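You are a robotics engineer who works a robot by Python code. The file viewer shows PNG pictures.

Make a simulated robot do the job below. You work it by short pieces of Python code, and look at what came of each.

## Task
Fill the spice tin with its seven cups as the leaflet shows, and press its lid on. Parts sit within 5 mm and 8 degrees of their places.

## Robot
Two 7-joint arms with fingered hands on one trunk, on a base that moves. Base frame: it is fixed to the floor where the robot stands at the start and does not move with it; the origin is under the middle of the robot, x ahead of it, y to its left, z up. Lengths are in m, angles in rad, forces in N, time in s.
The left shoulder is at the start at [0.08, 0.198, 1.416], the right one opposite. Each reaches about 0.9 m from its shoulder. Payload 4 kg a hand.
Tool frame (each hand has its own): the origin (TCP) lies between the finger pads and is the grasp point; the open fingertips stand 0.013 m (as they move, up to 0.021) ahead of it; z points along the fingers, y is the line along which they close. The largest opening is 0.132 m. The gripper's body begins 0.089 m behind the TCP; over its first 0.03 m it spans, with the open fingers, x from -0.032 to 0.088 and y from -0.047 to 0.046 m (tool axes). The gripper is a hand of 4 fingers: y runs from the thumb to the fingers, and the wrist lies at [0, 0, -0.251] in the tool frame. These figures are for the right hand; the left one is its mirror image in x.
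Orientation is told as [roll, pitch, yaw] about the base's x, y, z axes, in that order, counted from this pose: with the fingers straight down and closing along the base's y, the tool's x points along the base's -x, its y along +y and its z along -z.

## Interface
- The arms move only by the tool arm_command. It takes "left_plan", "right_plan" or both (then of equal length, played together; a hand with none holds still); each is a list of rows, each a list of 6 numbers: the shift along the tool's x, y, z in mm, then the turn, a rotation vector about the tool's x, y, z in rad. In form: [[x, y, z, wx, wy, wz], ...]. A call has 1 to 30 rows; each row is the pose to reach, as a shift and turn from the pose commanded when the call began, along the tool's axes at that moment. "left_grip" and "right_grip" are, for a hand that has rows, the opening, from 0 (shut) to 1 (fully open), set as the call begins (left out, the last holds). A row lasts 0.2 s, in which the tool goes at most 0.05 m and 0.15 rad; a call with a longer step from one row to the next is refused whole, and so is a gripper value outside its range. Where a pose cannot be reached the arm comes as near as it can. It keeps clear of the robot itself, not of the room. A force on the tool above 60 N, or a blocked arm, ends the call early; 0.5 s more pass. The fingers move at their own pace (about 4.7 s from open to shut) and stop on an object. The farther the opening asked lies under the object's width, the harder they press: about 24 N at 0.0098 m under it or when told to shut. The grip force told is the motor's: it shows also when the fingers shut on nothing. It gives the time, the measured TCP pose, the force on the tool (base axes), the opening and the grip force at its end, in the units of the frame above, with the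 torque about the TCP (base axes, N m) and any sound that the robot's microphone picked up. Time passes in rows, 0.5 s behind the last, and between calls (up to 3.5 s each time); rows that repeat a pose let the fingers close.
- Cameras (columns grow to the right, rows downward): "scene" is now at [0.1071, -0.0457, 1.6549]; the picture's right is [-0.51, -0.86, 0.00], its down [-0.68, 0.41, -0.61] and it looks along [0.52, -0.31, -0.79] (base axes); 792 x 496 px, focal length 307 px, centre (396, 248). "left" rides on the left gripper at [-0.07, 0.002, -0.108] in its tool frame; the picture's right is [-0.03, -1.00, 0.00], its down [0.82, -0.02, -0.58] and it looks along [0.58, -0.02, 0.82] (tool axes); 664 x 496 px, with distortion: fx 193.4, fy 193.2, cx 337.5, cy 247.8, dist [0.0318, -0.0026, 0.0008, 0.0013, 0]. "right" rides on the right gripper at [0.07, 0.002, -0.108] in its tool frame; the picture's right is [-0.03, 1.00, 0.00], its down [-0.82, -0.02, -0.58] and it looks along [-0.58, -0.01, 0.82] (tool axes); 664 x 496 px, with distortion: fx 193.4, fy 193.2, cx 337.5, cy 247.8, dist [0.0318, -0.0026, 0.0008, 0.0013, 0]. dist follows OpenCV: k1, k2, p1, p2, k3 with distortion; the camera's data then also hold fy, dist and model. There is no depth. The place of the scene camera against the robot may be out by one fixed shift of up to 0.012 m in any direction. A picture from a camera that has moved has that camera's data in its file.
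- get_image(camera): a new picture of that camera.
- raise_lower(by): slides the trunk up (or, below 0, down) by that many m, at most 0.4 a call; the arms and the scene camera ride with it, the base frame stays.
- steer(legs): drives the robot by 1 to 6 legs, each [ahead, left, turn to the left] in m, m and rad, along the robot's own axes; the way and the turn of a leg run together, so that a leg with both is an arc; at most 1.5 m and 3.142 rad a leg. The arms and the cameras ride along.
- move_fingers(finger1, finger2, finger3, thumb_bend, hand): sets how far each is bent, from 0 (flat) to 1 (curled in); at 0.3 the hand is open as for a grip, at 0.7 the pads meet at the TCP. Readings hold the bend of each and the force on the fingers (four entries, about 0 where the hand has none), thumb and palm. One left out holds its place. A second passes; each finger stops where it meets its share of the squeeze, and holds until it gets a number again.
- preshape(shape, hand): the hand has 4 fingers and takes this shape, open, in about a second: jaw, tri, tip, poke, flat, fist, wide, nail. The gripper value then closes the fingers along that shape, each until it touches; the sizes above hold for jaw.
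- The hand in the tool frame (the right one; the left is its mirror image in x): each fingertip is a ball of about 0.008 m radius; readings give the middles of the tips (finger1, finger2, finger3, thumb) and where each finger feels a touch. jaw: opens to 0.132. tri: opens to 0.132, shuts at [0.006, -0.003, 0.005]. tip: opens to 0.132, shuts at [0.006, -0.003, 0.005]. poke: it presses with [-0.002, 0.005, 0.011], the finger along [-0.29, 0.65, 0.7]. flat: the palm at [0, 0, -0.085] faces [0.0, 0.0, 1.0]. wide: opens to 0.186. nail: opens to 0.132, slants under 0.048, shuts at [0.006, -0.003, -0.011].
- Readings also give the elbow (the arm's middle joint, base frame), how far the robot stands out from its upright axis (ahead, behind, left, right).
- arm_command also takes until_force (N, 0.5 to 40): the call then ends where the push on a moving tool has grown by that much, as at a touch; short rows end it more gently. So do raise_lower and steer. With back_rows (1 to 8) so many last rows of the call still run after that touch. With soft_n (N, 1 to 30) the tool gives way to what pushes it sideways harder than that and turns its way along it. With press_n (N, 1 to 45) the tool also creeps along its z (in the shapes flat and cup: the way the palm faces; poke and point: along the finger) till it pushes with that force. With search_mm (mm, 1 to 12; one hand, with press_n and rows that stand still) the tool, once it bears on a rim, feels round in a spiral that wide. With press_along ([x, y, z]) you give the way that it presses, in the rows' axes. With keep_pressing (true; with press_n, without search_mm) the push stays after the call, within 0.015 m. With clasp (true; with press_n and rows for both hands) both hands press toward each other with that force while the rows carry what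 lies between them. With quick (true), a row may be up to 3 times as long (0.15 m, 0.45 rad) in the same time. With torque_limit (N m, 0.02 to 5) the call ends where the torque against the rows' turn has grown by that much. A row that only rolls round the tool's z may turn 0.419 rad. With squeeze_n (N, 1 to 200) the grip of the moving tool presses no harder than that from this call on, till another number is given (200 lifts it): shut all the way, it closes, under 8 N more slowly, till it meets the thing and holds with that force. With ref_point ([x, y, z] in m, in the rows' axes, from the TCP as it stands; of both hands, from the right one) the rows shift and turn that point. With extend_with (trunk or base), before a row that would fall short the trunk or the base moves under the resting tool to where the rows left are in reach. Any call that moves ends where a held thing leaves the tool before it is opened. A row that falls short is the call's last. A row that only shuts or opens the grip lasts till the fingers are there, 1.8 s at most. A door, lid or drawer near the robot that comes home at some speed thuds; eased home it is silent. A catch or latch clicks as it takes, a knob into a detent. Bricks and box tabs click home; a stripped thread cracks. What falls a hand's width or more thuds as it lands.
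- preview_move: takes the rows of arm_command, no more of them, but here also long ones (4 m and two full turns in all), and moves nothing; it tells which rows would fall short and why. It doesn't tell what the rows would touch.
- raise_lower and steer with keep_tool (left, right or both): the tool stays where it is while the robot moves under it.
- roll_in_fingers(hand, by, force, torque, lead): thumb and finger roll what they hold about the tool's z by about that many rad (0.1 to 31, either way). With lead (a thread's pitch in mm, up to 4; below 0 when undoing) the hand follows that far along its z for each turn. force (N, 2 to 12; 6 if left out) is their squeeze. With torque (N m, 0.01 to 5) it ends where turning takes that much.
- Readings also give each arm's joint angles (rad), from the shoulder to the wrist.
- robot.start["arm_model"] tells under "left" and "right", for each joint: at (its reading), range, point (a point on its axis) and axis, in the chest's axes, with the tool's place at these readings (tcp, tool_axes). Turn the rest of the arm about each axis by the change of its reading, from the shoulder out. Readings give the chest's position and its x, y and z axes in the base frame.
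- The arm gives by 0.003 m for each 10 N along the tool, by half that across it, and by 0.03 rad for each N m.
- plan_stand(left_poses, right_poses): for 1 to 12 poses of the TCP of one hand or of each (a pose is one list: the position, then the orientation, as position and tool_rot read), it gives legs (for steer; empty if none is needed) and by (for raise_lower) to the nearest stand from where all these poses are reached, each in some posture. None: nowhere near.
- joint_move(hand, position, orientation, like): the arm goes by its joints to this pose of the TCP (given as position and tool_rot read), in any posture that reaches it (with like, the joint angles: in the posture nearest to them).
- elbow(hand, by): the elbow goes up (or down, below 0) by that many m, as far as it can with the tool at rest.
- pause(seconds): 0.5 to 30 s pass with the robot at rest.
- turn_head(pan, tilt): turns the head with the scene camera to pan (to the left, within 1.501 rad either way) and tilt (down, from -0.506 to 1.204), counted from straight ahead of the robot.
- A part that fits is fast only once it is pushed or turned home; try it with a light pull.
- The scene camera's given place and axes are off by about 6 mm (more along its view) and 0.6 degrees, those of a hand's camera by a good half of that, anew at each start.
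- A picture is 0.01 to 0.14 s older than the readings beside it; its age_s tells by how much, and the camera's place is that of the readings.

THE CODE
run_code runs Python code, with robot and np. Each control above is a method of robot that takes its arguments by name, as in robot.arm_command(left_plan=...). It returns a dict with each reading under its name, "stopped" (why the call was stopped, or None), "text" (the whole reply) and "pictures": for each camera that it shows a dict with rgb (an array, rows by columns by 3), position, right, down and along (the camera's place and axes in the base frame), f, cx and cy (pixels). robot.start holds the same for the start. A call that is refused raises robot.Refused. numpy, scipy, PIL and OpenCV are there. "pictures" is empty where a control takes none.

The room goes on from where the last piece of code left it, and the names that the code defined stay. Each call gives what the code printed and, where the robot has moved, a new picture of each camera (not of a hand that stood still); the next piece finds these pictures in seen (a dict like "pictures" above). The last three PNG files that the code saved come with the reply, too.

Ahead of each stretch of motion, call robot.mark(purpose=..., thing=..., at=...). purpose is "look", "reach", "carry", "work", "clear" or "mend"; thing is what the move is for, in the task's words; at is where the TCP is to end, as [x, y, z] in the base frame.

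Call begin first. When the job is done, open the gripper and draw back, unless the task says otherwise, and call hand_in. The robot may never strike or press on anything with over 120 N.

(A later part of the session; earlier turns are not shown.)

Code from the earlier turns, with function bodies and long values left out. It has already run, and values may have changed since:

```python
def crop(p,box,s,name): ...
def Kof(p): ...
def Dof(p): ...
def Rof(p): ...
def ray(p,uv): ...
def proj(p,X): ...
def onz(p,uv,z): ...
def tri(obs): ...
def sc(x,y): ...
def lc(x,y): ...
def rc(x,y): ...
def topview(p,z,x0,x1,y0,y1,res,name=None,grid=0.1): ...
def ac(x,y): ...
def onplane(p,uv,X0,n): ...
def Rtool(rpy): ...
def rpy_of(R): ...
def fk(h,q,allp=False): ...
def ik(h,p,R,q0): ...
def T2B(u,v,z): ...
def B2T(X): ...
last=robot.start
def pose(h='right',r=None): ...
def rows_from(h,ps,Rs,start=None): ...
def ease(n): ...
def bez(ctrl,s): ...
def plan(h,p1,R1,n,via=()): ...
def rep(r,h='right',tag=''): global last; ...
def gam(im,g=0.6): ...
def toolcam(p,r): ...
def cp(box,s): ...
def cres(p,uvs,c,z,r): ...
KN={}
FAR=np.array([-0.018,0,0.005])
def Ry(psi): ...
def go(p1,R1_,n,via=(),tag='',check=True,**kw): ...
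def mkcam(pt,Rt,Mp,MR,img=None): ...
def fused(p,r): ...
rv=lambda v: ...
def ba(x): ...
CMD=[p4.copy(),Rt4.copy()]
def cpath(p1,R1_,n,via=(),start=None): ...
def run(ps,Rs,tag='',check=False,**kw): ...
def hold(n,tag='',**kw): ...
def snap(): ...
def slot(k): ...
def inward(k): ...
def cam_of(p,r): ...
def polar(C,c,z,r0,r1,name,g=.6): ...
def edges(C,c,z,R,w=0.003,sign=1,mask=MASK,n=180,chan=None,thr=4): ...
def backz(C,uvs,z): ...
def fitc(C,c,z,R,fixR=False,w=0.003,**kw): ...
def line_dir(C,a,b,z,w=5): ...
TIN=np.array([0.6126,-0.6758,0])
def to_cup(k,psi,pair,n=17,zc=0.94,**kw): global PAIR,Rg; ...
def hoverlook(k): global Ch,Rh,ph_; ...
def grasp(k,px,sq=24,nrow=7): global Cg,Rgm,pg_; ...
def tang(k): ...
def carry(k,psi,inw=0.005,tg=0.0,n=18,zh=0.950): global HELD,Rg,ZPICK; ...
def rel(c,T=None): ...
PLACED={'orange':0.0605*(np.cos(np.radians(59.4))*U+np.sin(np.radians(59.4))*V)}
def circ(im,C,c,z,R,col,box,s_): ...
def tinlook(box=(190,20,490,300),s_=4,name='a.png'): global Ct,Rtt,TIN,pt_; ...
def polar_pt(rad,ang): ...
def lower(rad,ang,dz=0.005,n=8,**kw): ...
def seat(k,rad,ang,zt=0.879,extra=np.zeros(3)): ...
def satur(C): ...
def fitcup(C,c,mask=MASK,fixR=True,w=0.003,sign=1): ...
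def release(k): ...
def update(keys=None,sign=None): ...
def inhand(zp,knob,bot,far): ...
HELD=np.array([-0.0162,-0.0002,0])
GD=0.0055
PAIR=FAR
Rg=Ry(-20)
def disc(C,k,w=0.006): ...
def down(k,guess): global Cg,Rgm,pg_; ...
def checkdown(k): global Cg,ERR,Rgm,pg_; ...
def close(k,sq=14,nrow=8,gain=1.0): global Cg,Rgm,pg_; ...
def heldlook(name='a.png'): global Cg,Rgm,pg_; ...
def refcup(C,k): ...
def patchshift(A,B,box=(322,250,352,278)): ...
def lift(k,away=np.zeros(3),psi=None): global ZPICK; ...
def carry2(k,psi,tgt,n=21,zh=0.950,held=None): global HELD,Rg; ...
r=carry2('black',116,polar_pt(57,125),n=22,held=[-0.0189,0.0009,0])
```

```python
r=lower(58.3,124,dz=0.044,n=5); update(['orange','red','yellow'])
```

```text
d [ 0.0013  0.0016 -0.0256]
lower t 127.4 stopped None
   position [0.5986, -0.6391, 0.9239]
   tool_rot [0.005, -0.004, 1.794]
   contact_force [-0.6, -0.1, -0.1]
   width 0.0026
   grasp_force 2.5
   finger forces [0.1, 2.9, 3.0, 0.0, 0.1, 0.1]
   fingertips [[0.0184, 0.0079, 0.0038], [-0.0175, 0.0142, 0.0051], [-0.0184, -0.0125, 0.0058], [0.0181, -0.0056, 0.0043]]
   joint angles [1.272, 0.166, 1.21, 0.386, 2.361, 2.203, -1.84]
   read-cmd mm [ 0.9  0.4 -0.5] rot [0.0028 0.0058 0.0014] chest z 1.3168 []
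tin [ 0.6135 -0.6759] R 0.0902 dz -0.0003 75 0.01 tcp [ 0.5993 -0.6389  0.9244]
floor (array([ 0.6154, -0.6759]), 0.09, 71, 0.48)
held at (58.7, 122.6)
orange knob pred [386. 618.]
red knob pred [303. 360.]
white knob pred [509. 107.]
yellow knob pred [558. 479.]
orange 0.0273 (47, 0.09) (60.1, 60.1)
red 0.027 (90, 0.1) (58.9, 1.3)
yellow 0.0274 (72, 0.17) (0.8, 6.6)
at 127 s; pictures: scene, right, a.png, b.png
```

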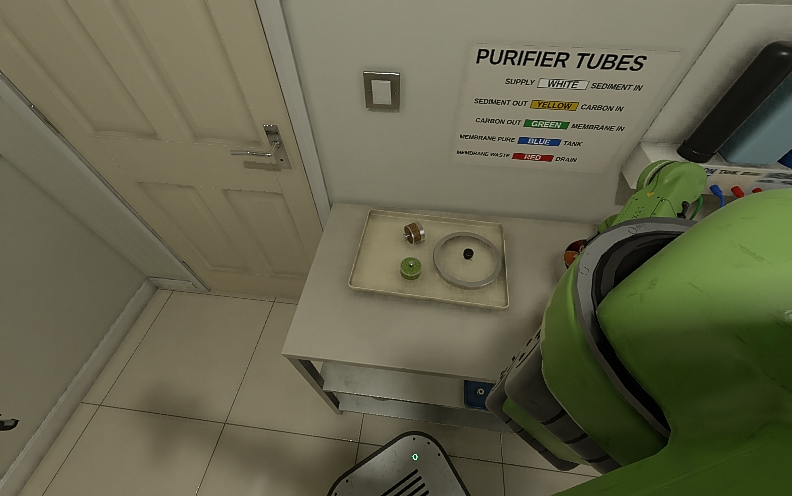

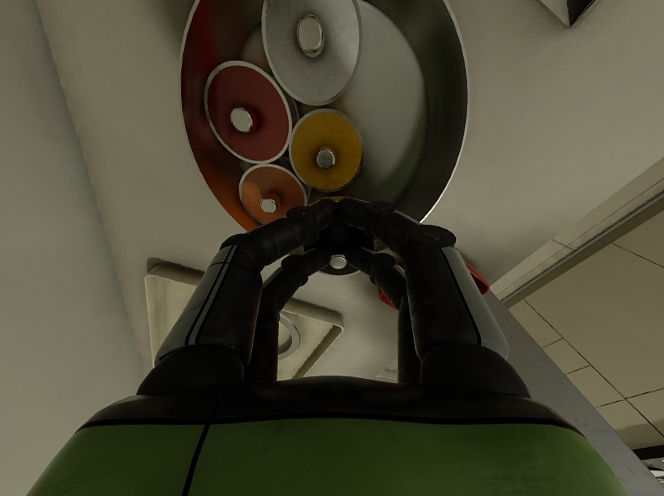

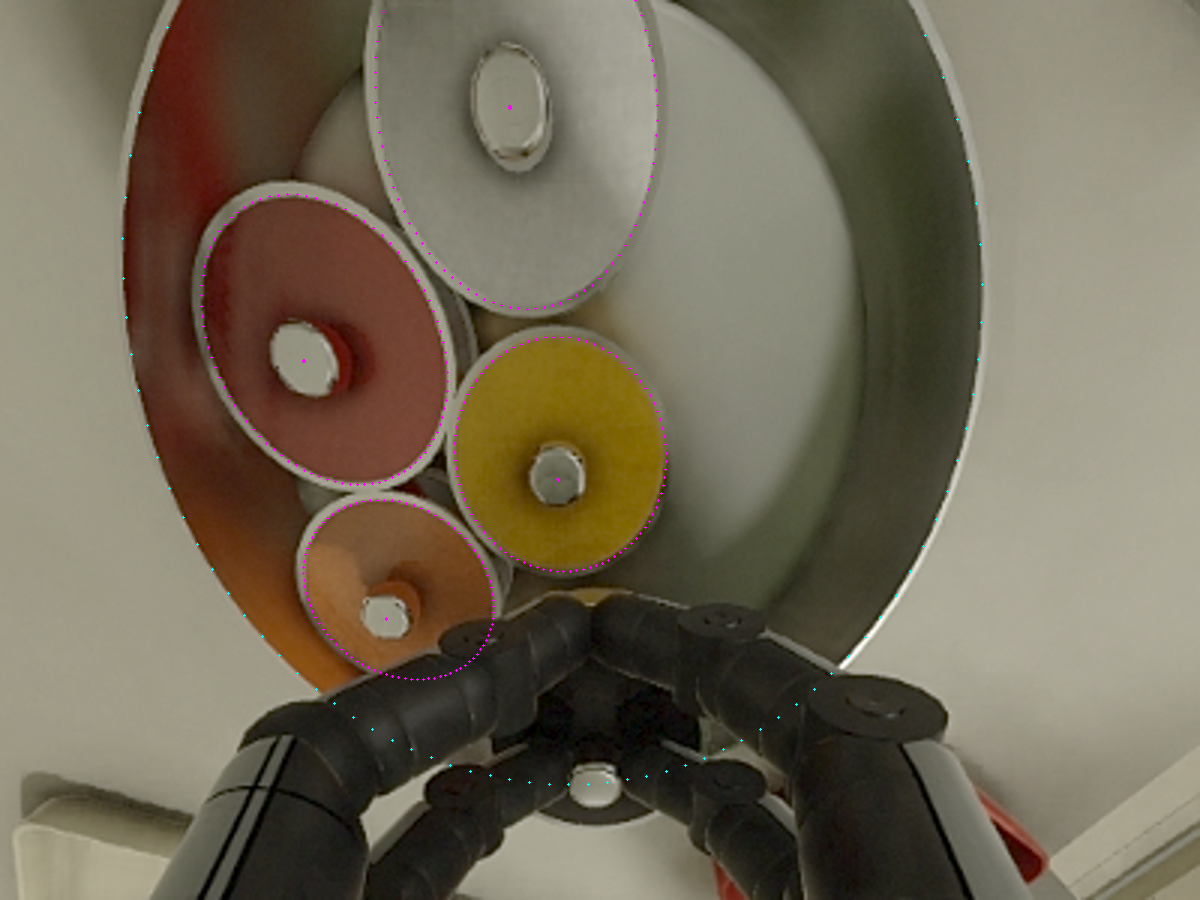

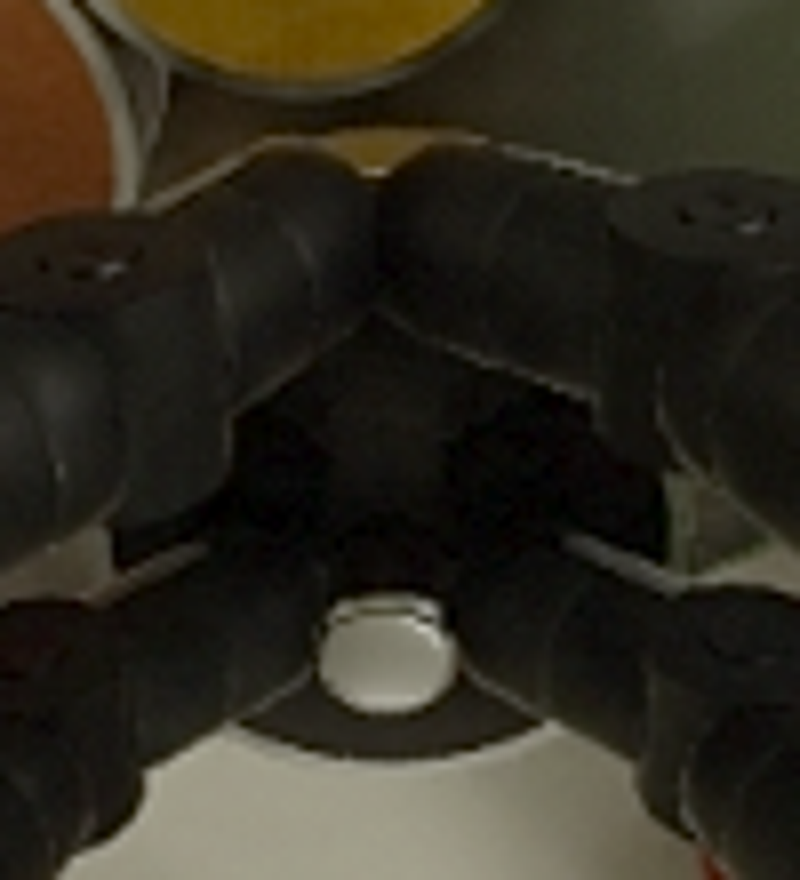

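```python
fb8=cp((290,180),8)
X=onz(Ct,fb8([(385,128)])[0],pt_[2]-(ZPICK-0.8275)); print('bottom edge',rel(X),np.linalg.norm((X-TIN-PLACED['yellow'])[:2]))
def lower2(rad,ang,dz=0.004,uf=2.5):
    cur=pt_+Rtt@(HELD+[0,0,0.03]); d=polar_pt(rad,ang)-cur; d[2]=0; H=pt_[2]-ZPICK-dz; print('d',d,H)
    p0=CMD[0].copy()
    zs=[0.001,0.003,0.006,0.009,0.012]+list(np.linspace(0.012,H,7)[1:])
    ps=[p0+d*min(1,0.6*(i+1))-[0,0,z] for i,z in enumerate(zs)]
    r=run(ps,[Rg]*len(ps),tag='lower',until_force=uf)
    tinlook(box=(140,0,540,300),s_=3)
    return r
r=lower2(59.5,122); update(['orange','red','yellow'])
```

```text
bottom edge (30.4, 130.0) 0.03077957050307127
d [0.0003 0.001  0.    ] 0.04073722056466278
lower t 130.1 stopped None
   position [0.599, -0.6382, 0.8855]
   tool_rot [0.004, -0.003, 1.797]
   contact_force [-0.5, -0.4, -1.6]
   width 0.002
   grasp_force 3.6
   finger forces [0.0, 3.0, 3.0, 0.1, 0.0, 0.0]
   fingertips [[0.0174, 0.0071, 0.0051], [-0.0175, 0.0142, 0.0051], [-0.0184, -0.0125, 0.0058], [0.0181, -0.0056, 0.0043]]
   joint angles [1.271, 0.161, 1.107, 0.426, 2.426, 2.094, -1.775]
   read-cmd mm [1.  0.3 1.8] rot [0.002  0.0046 0.0044] chest z 1.3168 []
tin [ 0.613  -0.6762] R 0.0901 dz -0.0001 61 0.01 tcp [ 0.599  -0.6382  0.8852]
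floor (array([ 0.6137, -0.6759]), 0.09, 57, 0.69)
held at (59.5, 122.1)
orange knob pred [335. 686.]
red knob pred [204. 362.]
white knob pred [477.  -5.]
yellow knob pred [550. 519.]
orange 0.0273 (36, 0.09) (60.1, 60.2)
red 0.027 (90, 0.0) (59.0, 1.4)
yellow 0.0273 (60, 0.19) (0.8, 5.0)
at 130 s; pictures: scene, right, a.png, b.png
```

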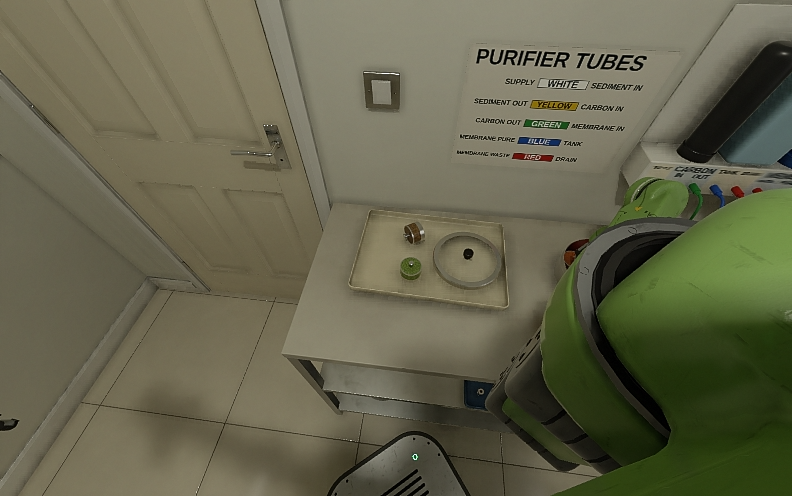

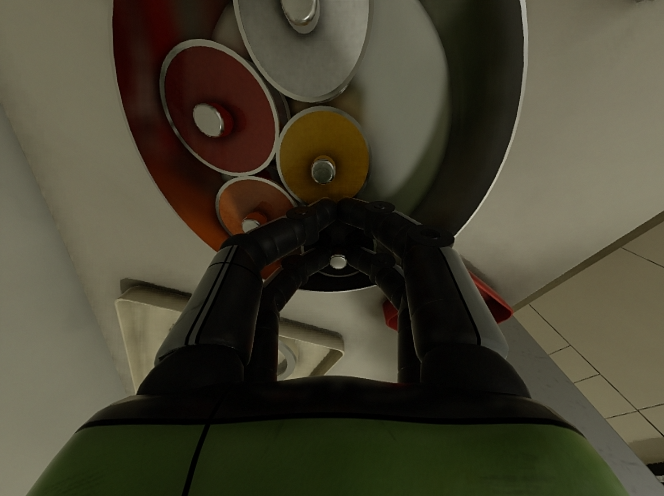

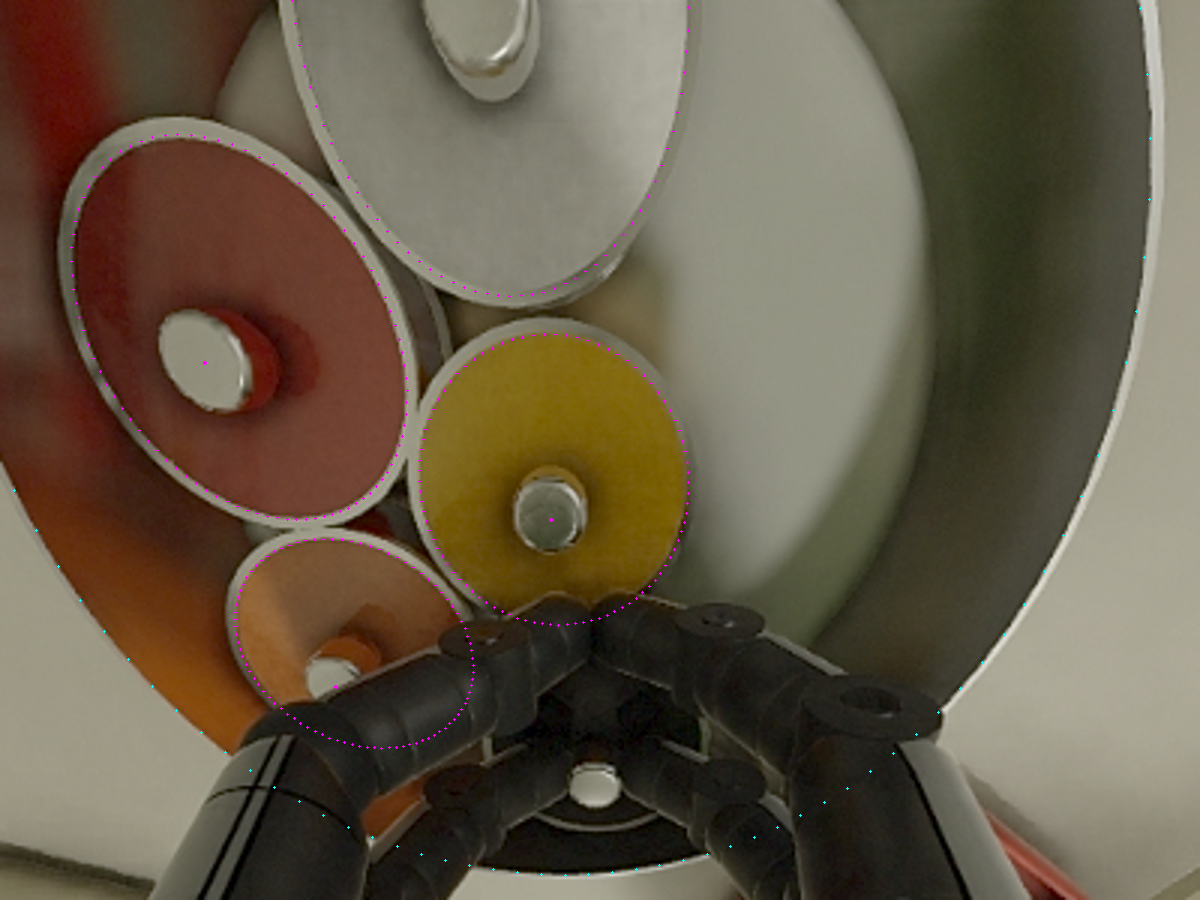

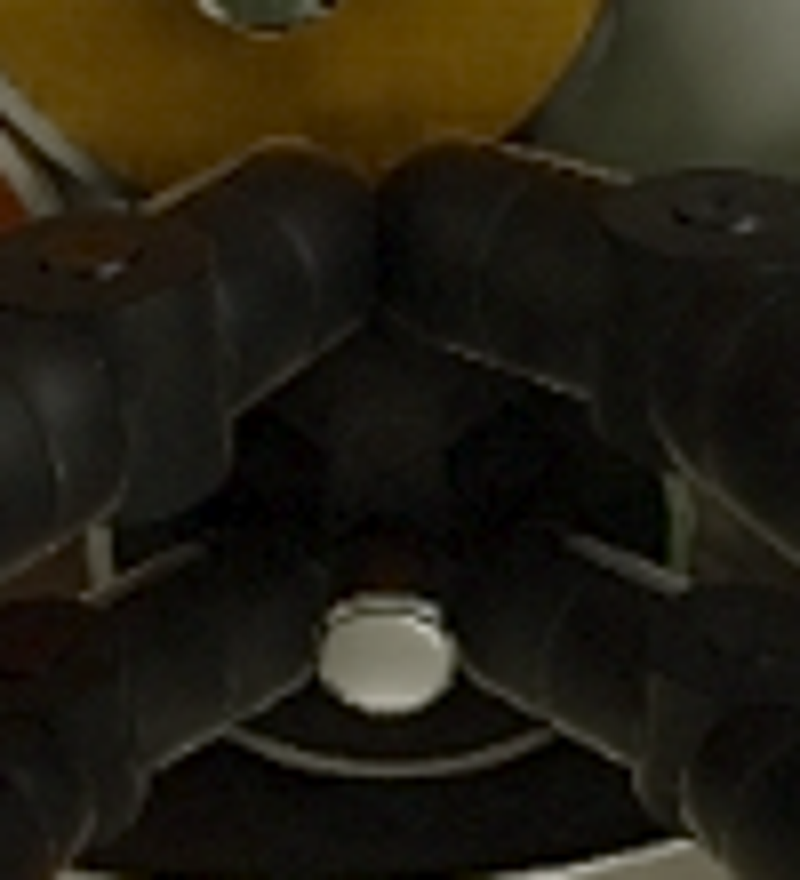

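```python
r=seat('black',59.7,119.7,zt=0.8805); update(['orange','red','yellow'])
```

```text
d [0.0023 0.0009 0.    ] 0.004718392103608915
set t 131.2 stopped None
   position [0.6003, -0.6365, 0.8803]
   tool_rot [0.002, -0.002, 1.794]
   contact_force [-1.0, -0.1, -0.2]
   width 0.002
   grasp_force 3.3
   finger forces [0.1, 3.0, 3.0, 0.1, 0.0, 0.0]
   fingertips [[0.0174, 0.0071, 0.0051], [-0.0175, 0.0142, 0.0051], [-0.0184, -0.0125, 0.0058], [0.0181, -0.0056, 0.0043]]
   joint angles [1.265, 0.166, 1.091, 0.428, 2.433, 2.082, -1.763]
   read-cmd mm [-0.   1.1  1.3] rot [0.0015 0.0024 0.0014] chest z 1.3168 []
tin [ 0.6127 -0.6761] R 0.09 dz 0.0 59 0.0 tcp [ 0.601  -0.6367  0.8808]
floor (array([ 0.6136, -0.6763]), 0.09, 55, 0.7)
held at (60.1, 119.6)
orange knob pred [339. 694.]
red knob pred [202. 358.]
white knob pred [490. -35.]
yellow knob pred [562. 521.]
orange 0.0273 (36, 0.09) (60.1, 60.2)
red 0.0269 (90, 0.0) (59.0, 1.3)
yellow 0.0273 (60, 0.11) (0.9, 10.1)
at 131 s; pictures: scene, right, a.png, b.png
```

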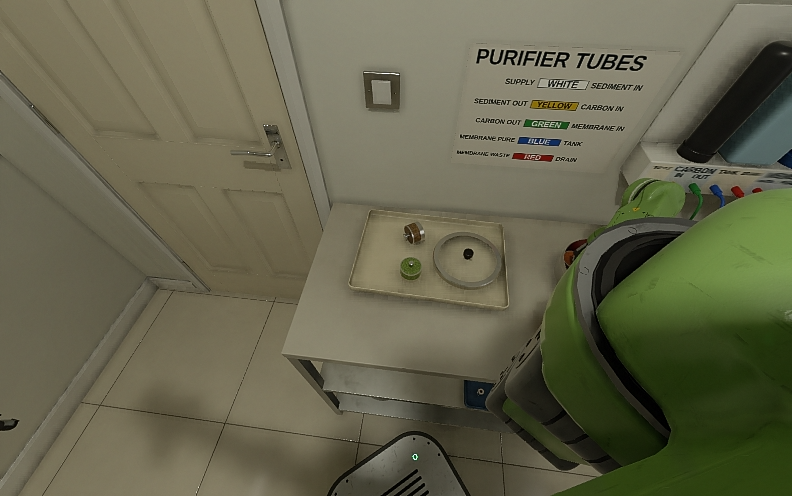

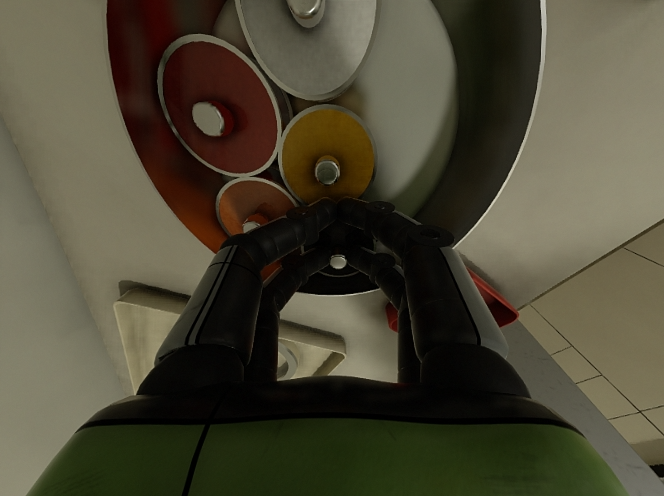

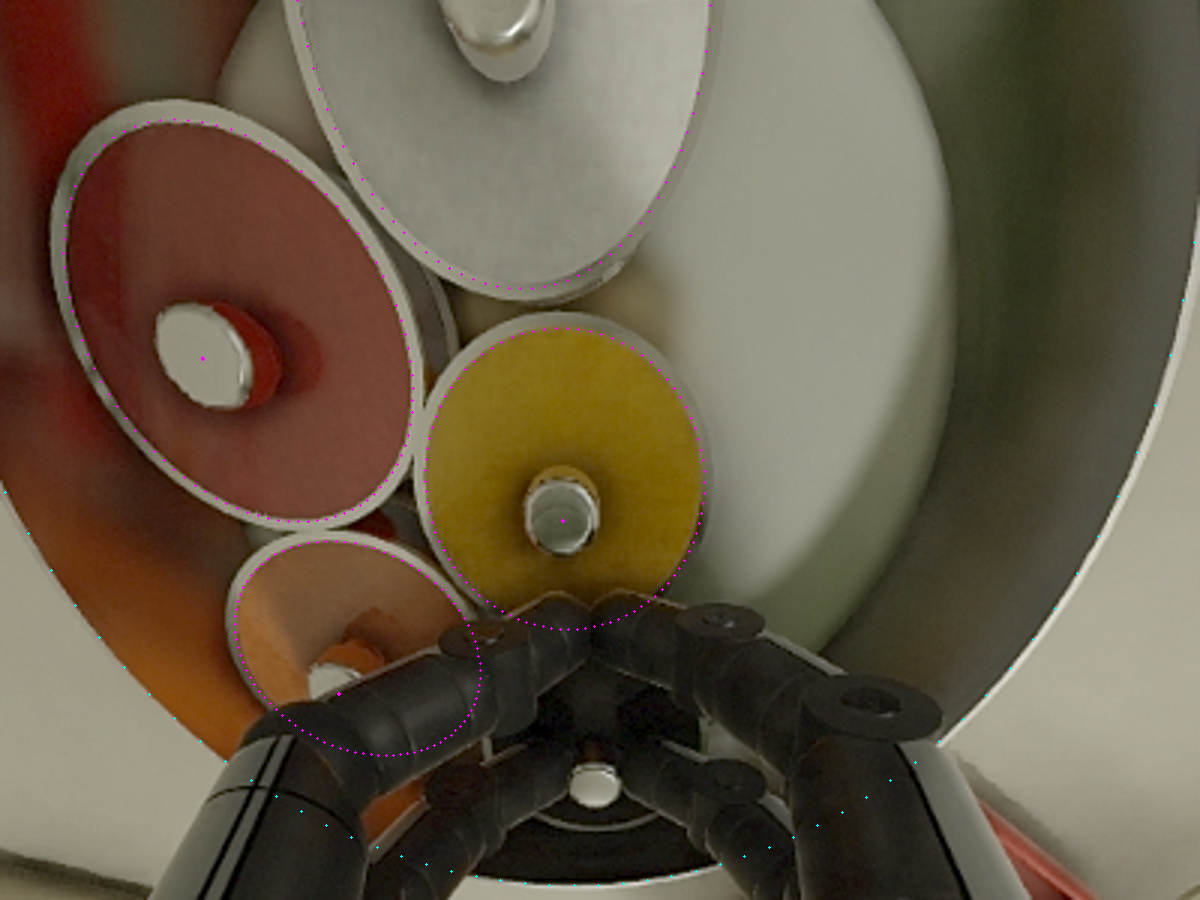

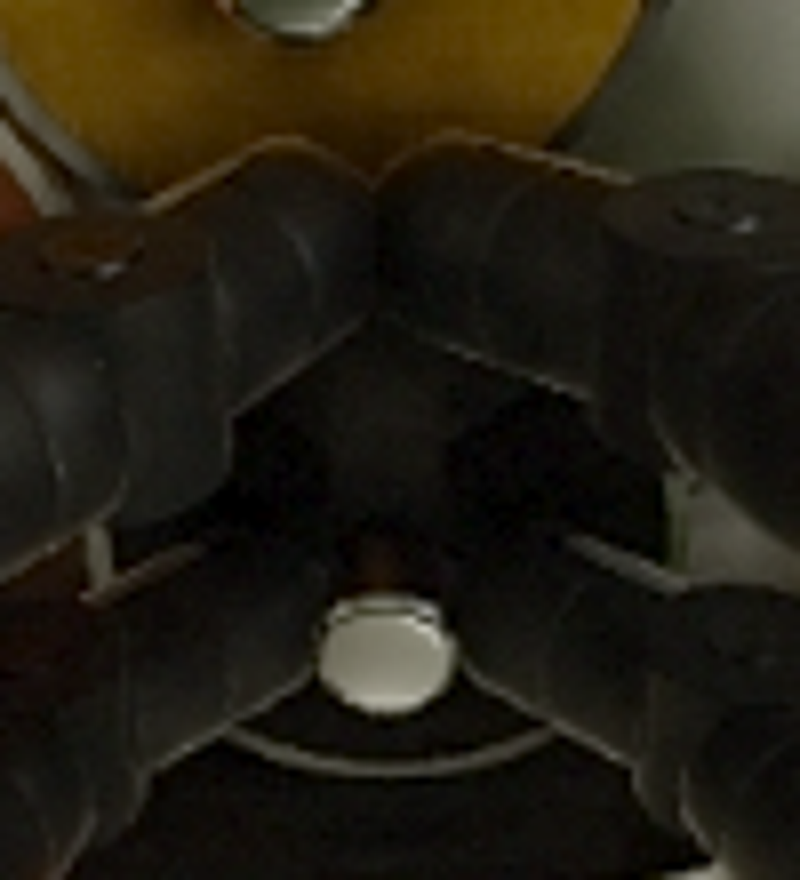

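```python
Rq=Ry(166); pq=polar_pt(59,181)-Rq@FAR
for z in (0.95,0.88):
    pq[2]=z; ps,Rs=cpath(pq,Rq,10); print(robot.preview_move(right_plan=rows_from('right',ps,Rs,start=CMD))['text'].split('\n')[0])
release('black')
r=to_cup('green',135,FAR,n=17); hoverlook('green'); Cgr=Ch
```

```text
every row is in reach
every row is in reach
open t 132.3 stopped None
   position [0.6018, -0.6355, 0.8809]
   tool_rot [0.002, 0.0, 1.794]
   contact_force [-1.3, -0.7, 0.3]
   width 0.0224
   grasp_force 0.1
   finger forces [0.1, 0.0, 0.0, 0.1, 0.1, 0.0]
   fingertips [[0.0177, 0.0186, 0.0058], [-0.0183, 0.0205, 0.0054], [-0.0175, -0.0203, 0.0049], [0.0177, -0.0197, 0.0052]]
   joint angles [1.265, 0.168, 1.091, 0.428, 2.433, 2.084, -1.763]
   read-cmd mm [1.5 2.1 1.9] rot [-0.0004  0.002   0.0014] chest z 1.3168 []
None
[[0.731, -0.482, 0.889], [0.731, -0.482, 0.907], [0.731, -0.481, 0.922], [0.73, -0.469, 0.937], [0.73, -0.445, 0.944], [0.729, -0.415, 0.947], [0.728, -0.382, 0.949], [0.727, -0.347, 0.949], [0.725, -0.309, 0.949], [0.724, -0.27, 0.948], [0.723, -0.231, 0.946], [0.722, -0.193, 0.944], [0.721, -0.157, 0.941], [0.72, -0.124, 0.938], [0.719, -0.094, 0.935], [0.718, -0.069, 0.931], [0.718, -0.05, 0.924], [0.717, -0.041, 0.914], [0.717, -0.04, 0.905], [0.717, -0.04, 0.901]]
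to green t 137.3 stopped None
   position [0.6899, -0.205, 0.8992]
   tool_rot [0.006, 0.0, 2.128]
   contact_force [-0.6, 0.7, 0.0]
   width 0.023
   grasp_force 0.1
   finger forces [0.1, 0.0, 0.0, 0.0, 0.1, 0.0]
   fingertips [[0.0177, 0.0186, 0.0058], [-0.0183, 0.0205, 0.0054], [-0.018, -0.0201, 0.0062], [0.0177, -0.0197, 0.0052]]
   joint angles [0.3, -0.209, 1.293, 0.763, 2.264, 2.351, -1.3]
   read-cmd mm [ 1.1 -1.2 -1.8] rot [-0.0032  0.0051  0.0038] chest z 1.3128 []
pred [540.5121 786.3544] fused [ 0.6904 -0.2056  0.8988]
at 137 s; pictures: scene, right, a.png
```

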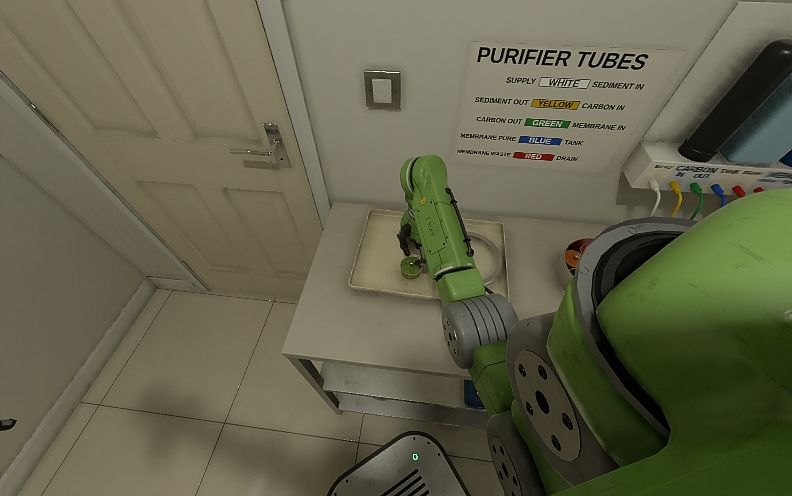

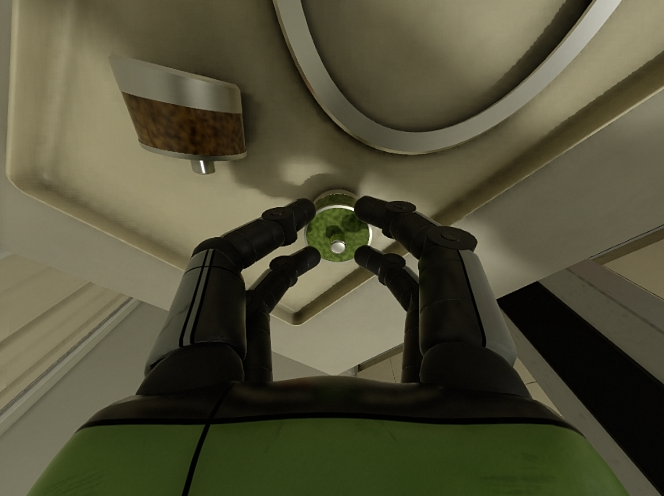

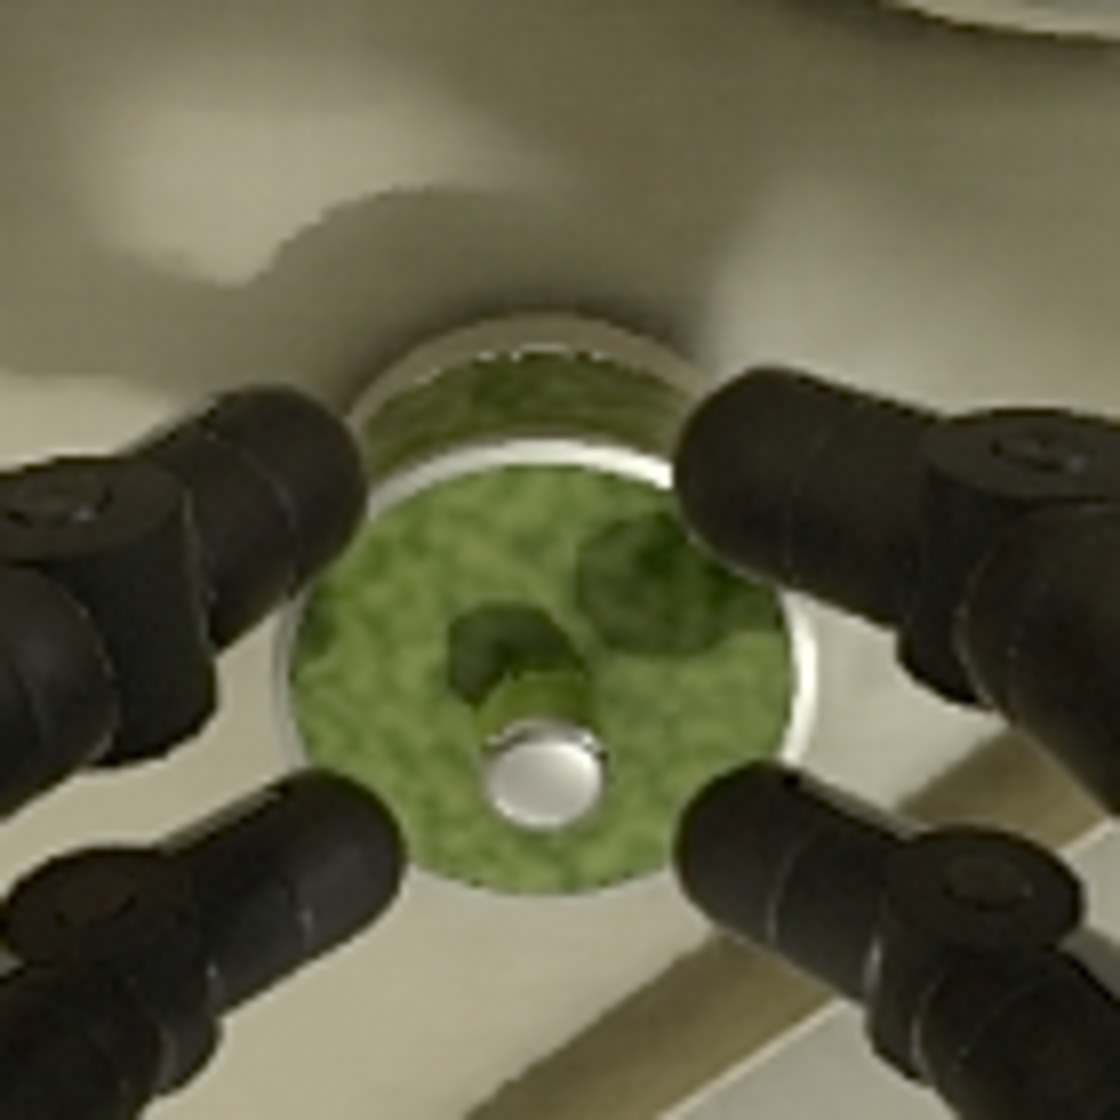

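```python
down('green',(544,783)); Cgr2=Cg
```

```text
by knob [ 0.6792 -0.1891  0.88  ]
disc green (array([ 0.6795, -0.1894]), np.float64(0.02697404893486906), 59, 0.11)
down t 138.5 stopped None
   position [0.6862, -0.2032, 0.8815]
   tool_rot [0.006, 0.0, 2.128]
   contact_force [-0.1, -0.6, 0.1]
   width 0.023
   grasp_force 0.0
   finger forces [0.0, 0.0, 0.0, 0.0, 0.1, 0.0]
   fingertips [[0.0177, 0.0186, 0.0058], [-0.0183, 0.0205, 0.0054], [-0.018, -0.0201, 0.0062], [0.0177, -0.0197, 0.0052]]
   joint angles [0.293, -0.213, 1.244, 0.787, 2.297, 2.302, -1.26]
   read-cmd mm [-1.  -0.1 -0.7] rot [-0.0032  0.0051  0.0038] chest z 1.3128 []
disc green (array([ 0.6783, -0.188 ]), np.float64(0.027057618776709425), 56, 0.1)
tcp [ 0.6867 -0.2024  0.8822] knob minus pinch, tool mm [ 1.4 -0.5  2.7] None
at 139 s; pictures: scene, right, a.png
```

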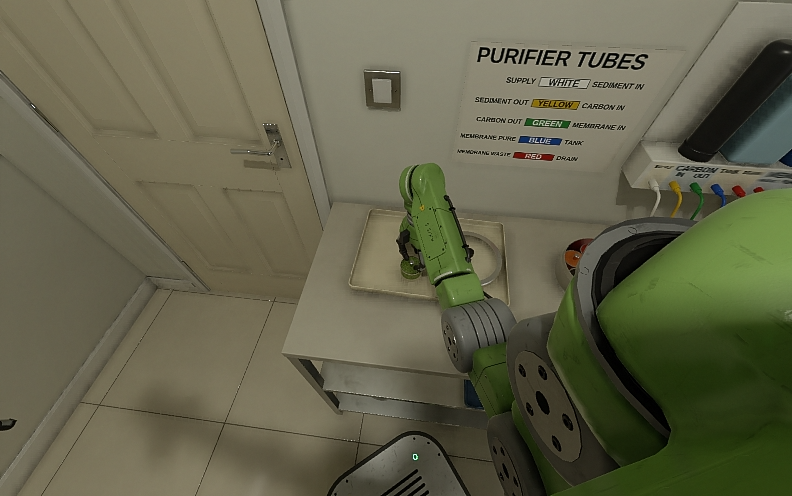

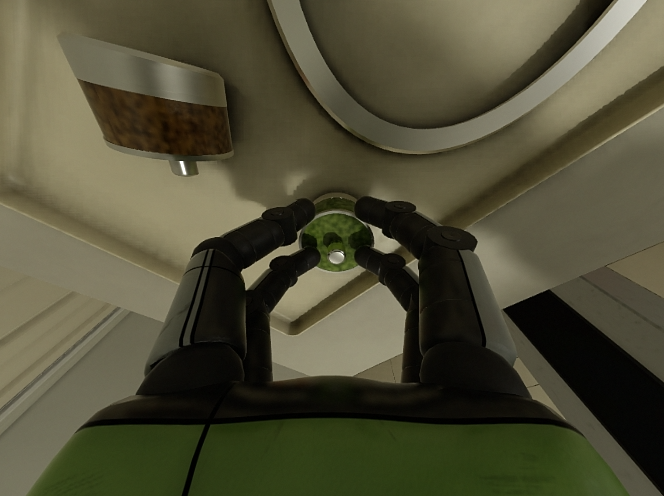

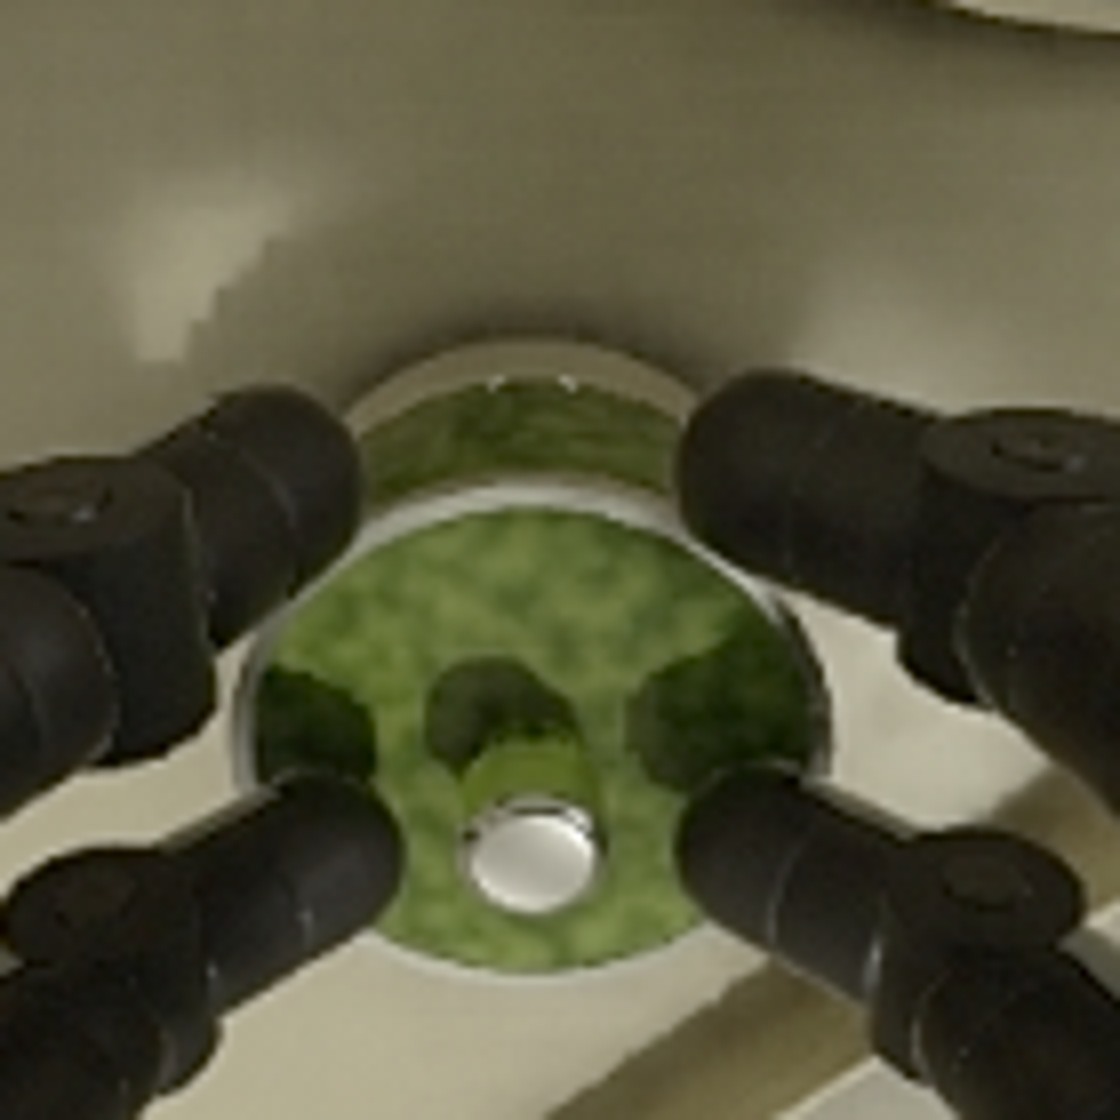

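```python
ERR=np.array([0.0008,-0.0004,0.0023]); close('green')
print((Rgm.T@(KN['green']-[0,0,GD]-pg_)-PAIR)*1000)
```

```text
close t 140.3 stopped None
   position [0.687, -0.2034, 0.8798]
   tool_rot [0.006, 0.0, 2.128]
   contact_force [-0.6, -0.5, -0.4]
   width 0.0043
   grasp_force 3.0
   finger forces [0.1, 4.0, 3.8, 0.1, 0.0, 0.0]
   fingertips [[0.0171, 0.0055, 0.0042], [-0.0187, 0.0118, 0.0062], [-0.0178, -0.0132, 0.0066], [0.0182, -0.008, 0.0039]]
   joint angles [0.297, -0.211, 1.237, 0.789, 2.302, 2.295, -1.26]
   read-cmd mm [-0.7  0.3 -0.1] rot [-0.0032  0.0051  0.0038] chest z 1.3128 []
now [ 0.6871 -0.2037  0.8805] [None, [-0.0188, 0.0061, 0.0062], [-0.0181, -0.0061, 0.0059], None]
[ 0.0534 -0.8367  0.9823]
at 140 s; pictures: scene, right, a.png
```

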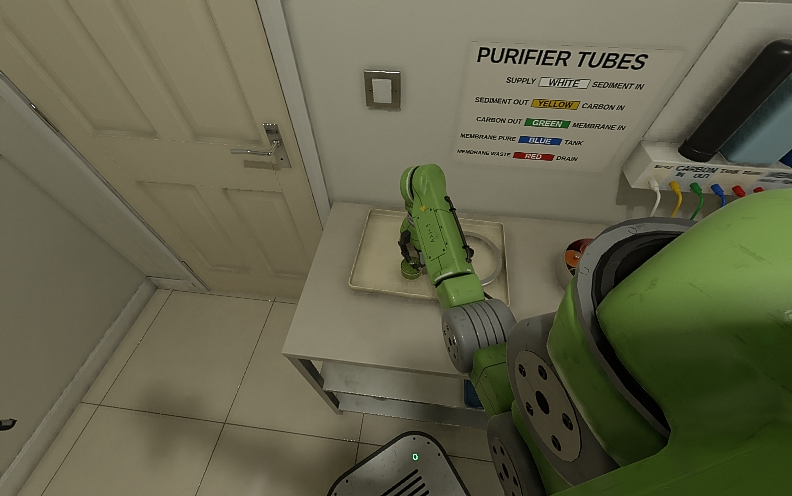

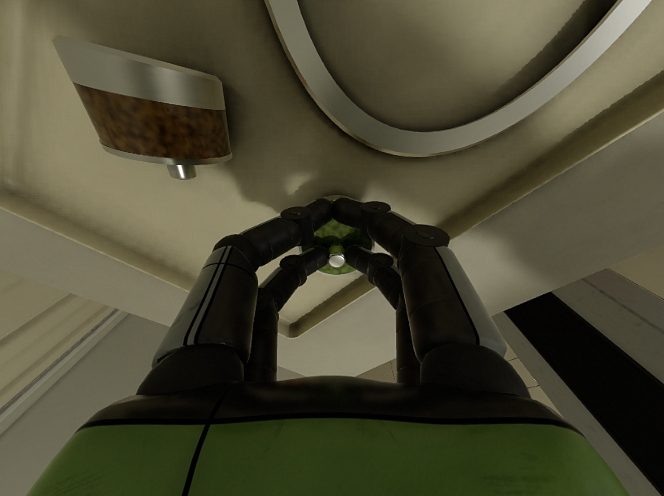

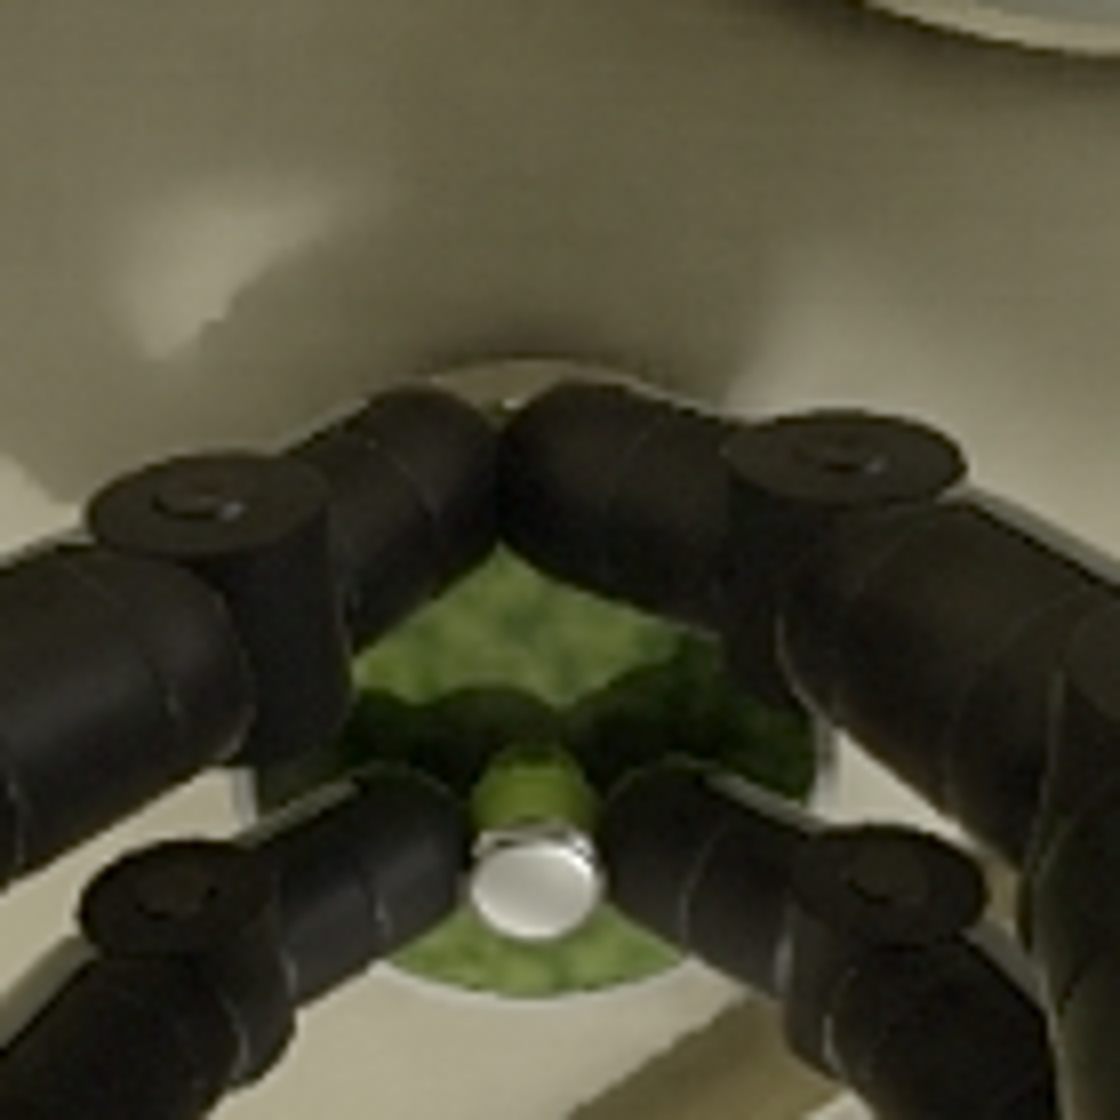

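```python
A=Cg['rgb']; lift('green',psi=166)
sft,q=patchshift(A,Cg['rgb']); assert np.abs(sft).max()<0.7 and min(last['right_finger forces'][1:3])>1.8
r=carry2('green',166,polar_pt(57,183),n=19,held=[-0.018,-0.0003,0]); update(['orange','red','yellow','black'])
```

```text
lift t 141.4 stopped None
   position [0.6852, -0.2035, 0.8978]
   tool_rot [0.005, 0.001, 2.129]
   contact_force [0.3, 0.9, -0.6]
   width 0.0047
   grasp_force 2.8
   finger forces [0.0, 3.7, 3.7, 0.0, 0.1, 0.1]
   fingertips [[0.0171, 0.0055, 0.0042], [-0.0187, 0.0118, 0.0062], [-0.0178, -0.0132, 0.0066], [0.0182, -0.008, 0.0039]]
   joint angles [0.297, -0.227, 1.3, 0.778, 2.26, 2.354, -1.3]
   read-cmd mm [-2.5  0.2 -2.1] rot [-0.0035  0.0037  0.0048] chest z 1.3128 []
now [ 0.6861 -0.2043  0.8981] [None, [-0.0186, 0.0059, 0.0056], [-0.018, -0.0074, 0.0063], None]
shift px (array([-0.25 , -0.375]), 0.95)
carry green t 146.7 stopped None
   position [0.5728, -0.6755, 0.9519]
   tool_rot [0.008, -0.006, 2.666]
   contact_force [0.2, -0.3, -1.2]
   width 0.0019
   grasp_force 2.9
   finger forces [0.0, 3.7, 3.6, 0.1, 0.1, 0.0]
   fingertips [[0.018, 0.0051, 0.0052], [-0.0187, 0.0118, 0.0062], [-0.0178, -0.0132, 0.0066], [0.0189, -0.0081, 0.005]]
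   joint angles [1.354, 0.25, 1.258, 0.269, 2.342, 2.225, -2.81]
   read-cmd mm [ 0.3 -1.   1.9] rot [-0.0044  0.009   0.0008] chest z 1.3135 []
tin [ 0.6129 -0.6763] R 0.0901 dz -0.0002 89 0.09 tcp [ 0.5731 -0.6758  0.9514]
floor (array([ 0.6115, -0.6746]), 0.09, 92, 0.72)
held at (56.6, -175.8)
orange knob pred [194. 468.]
red knob pred [368. 176.]
white knob pred [713. 278.]
yellow knob pred [494. 549.]
black knob pred [333. 744.]
shift px (array([0.125, 0.   ]), 0.81)
orange 0.027 (90, 0.09) (60.1, 60.0)
red 0.027 (90, 0.01) (58.9, 1.4)
yellow 0.027 (88, 0.13) (1.1, 0.9)
black 0.027 (45, 0.09) (60.5, 119.3)
at 147 s; pictures: scene, right, a.png, b.png
```

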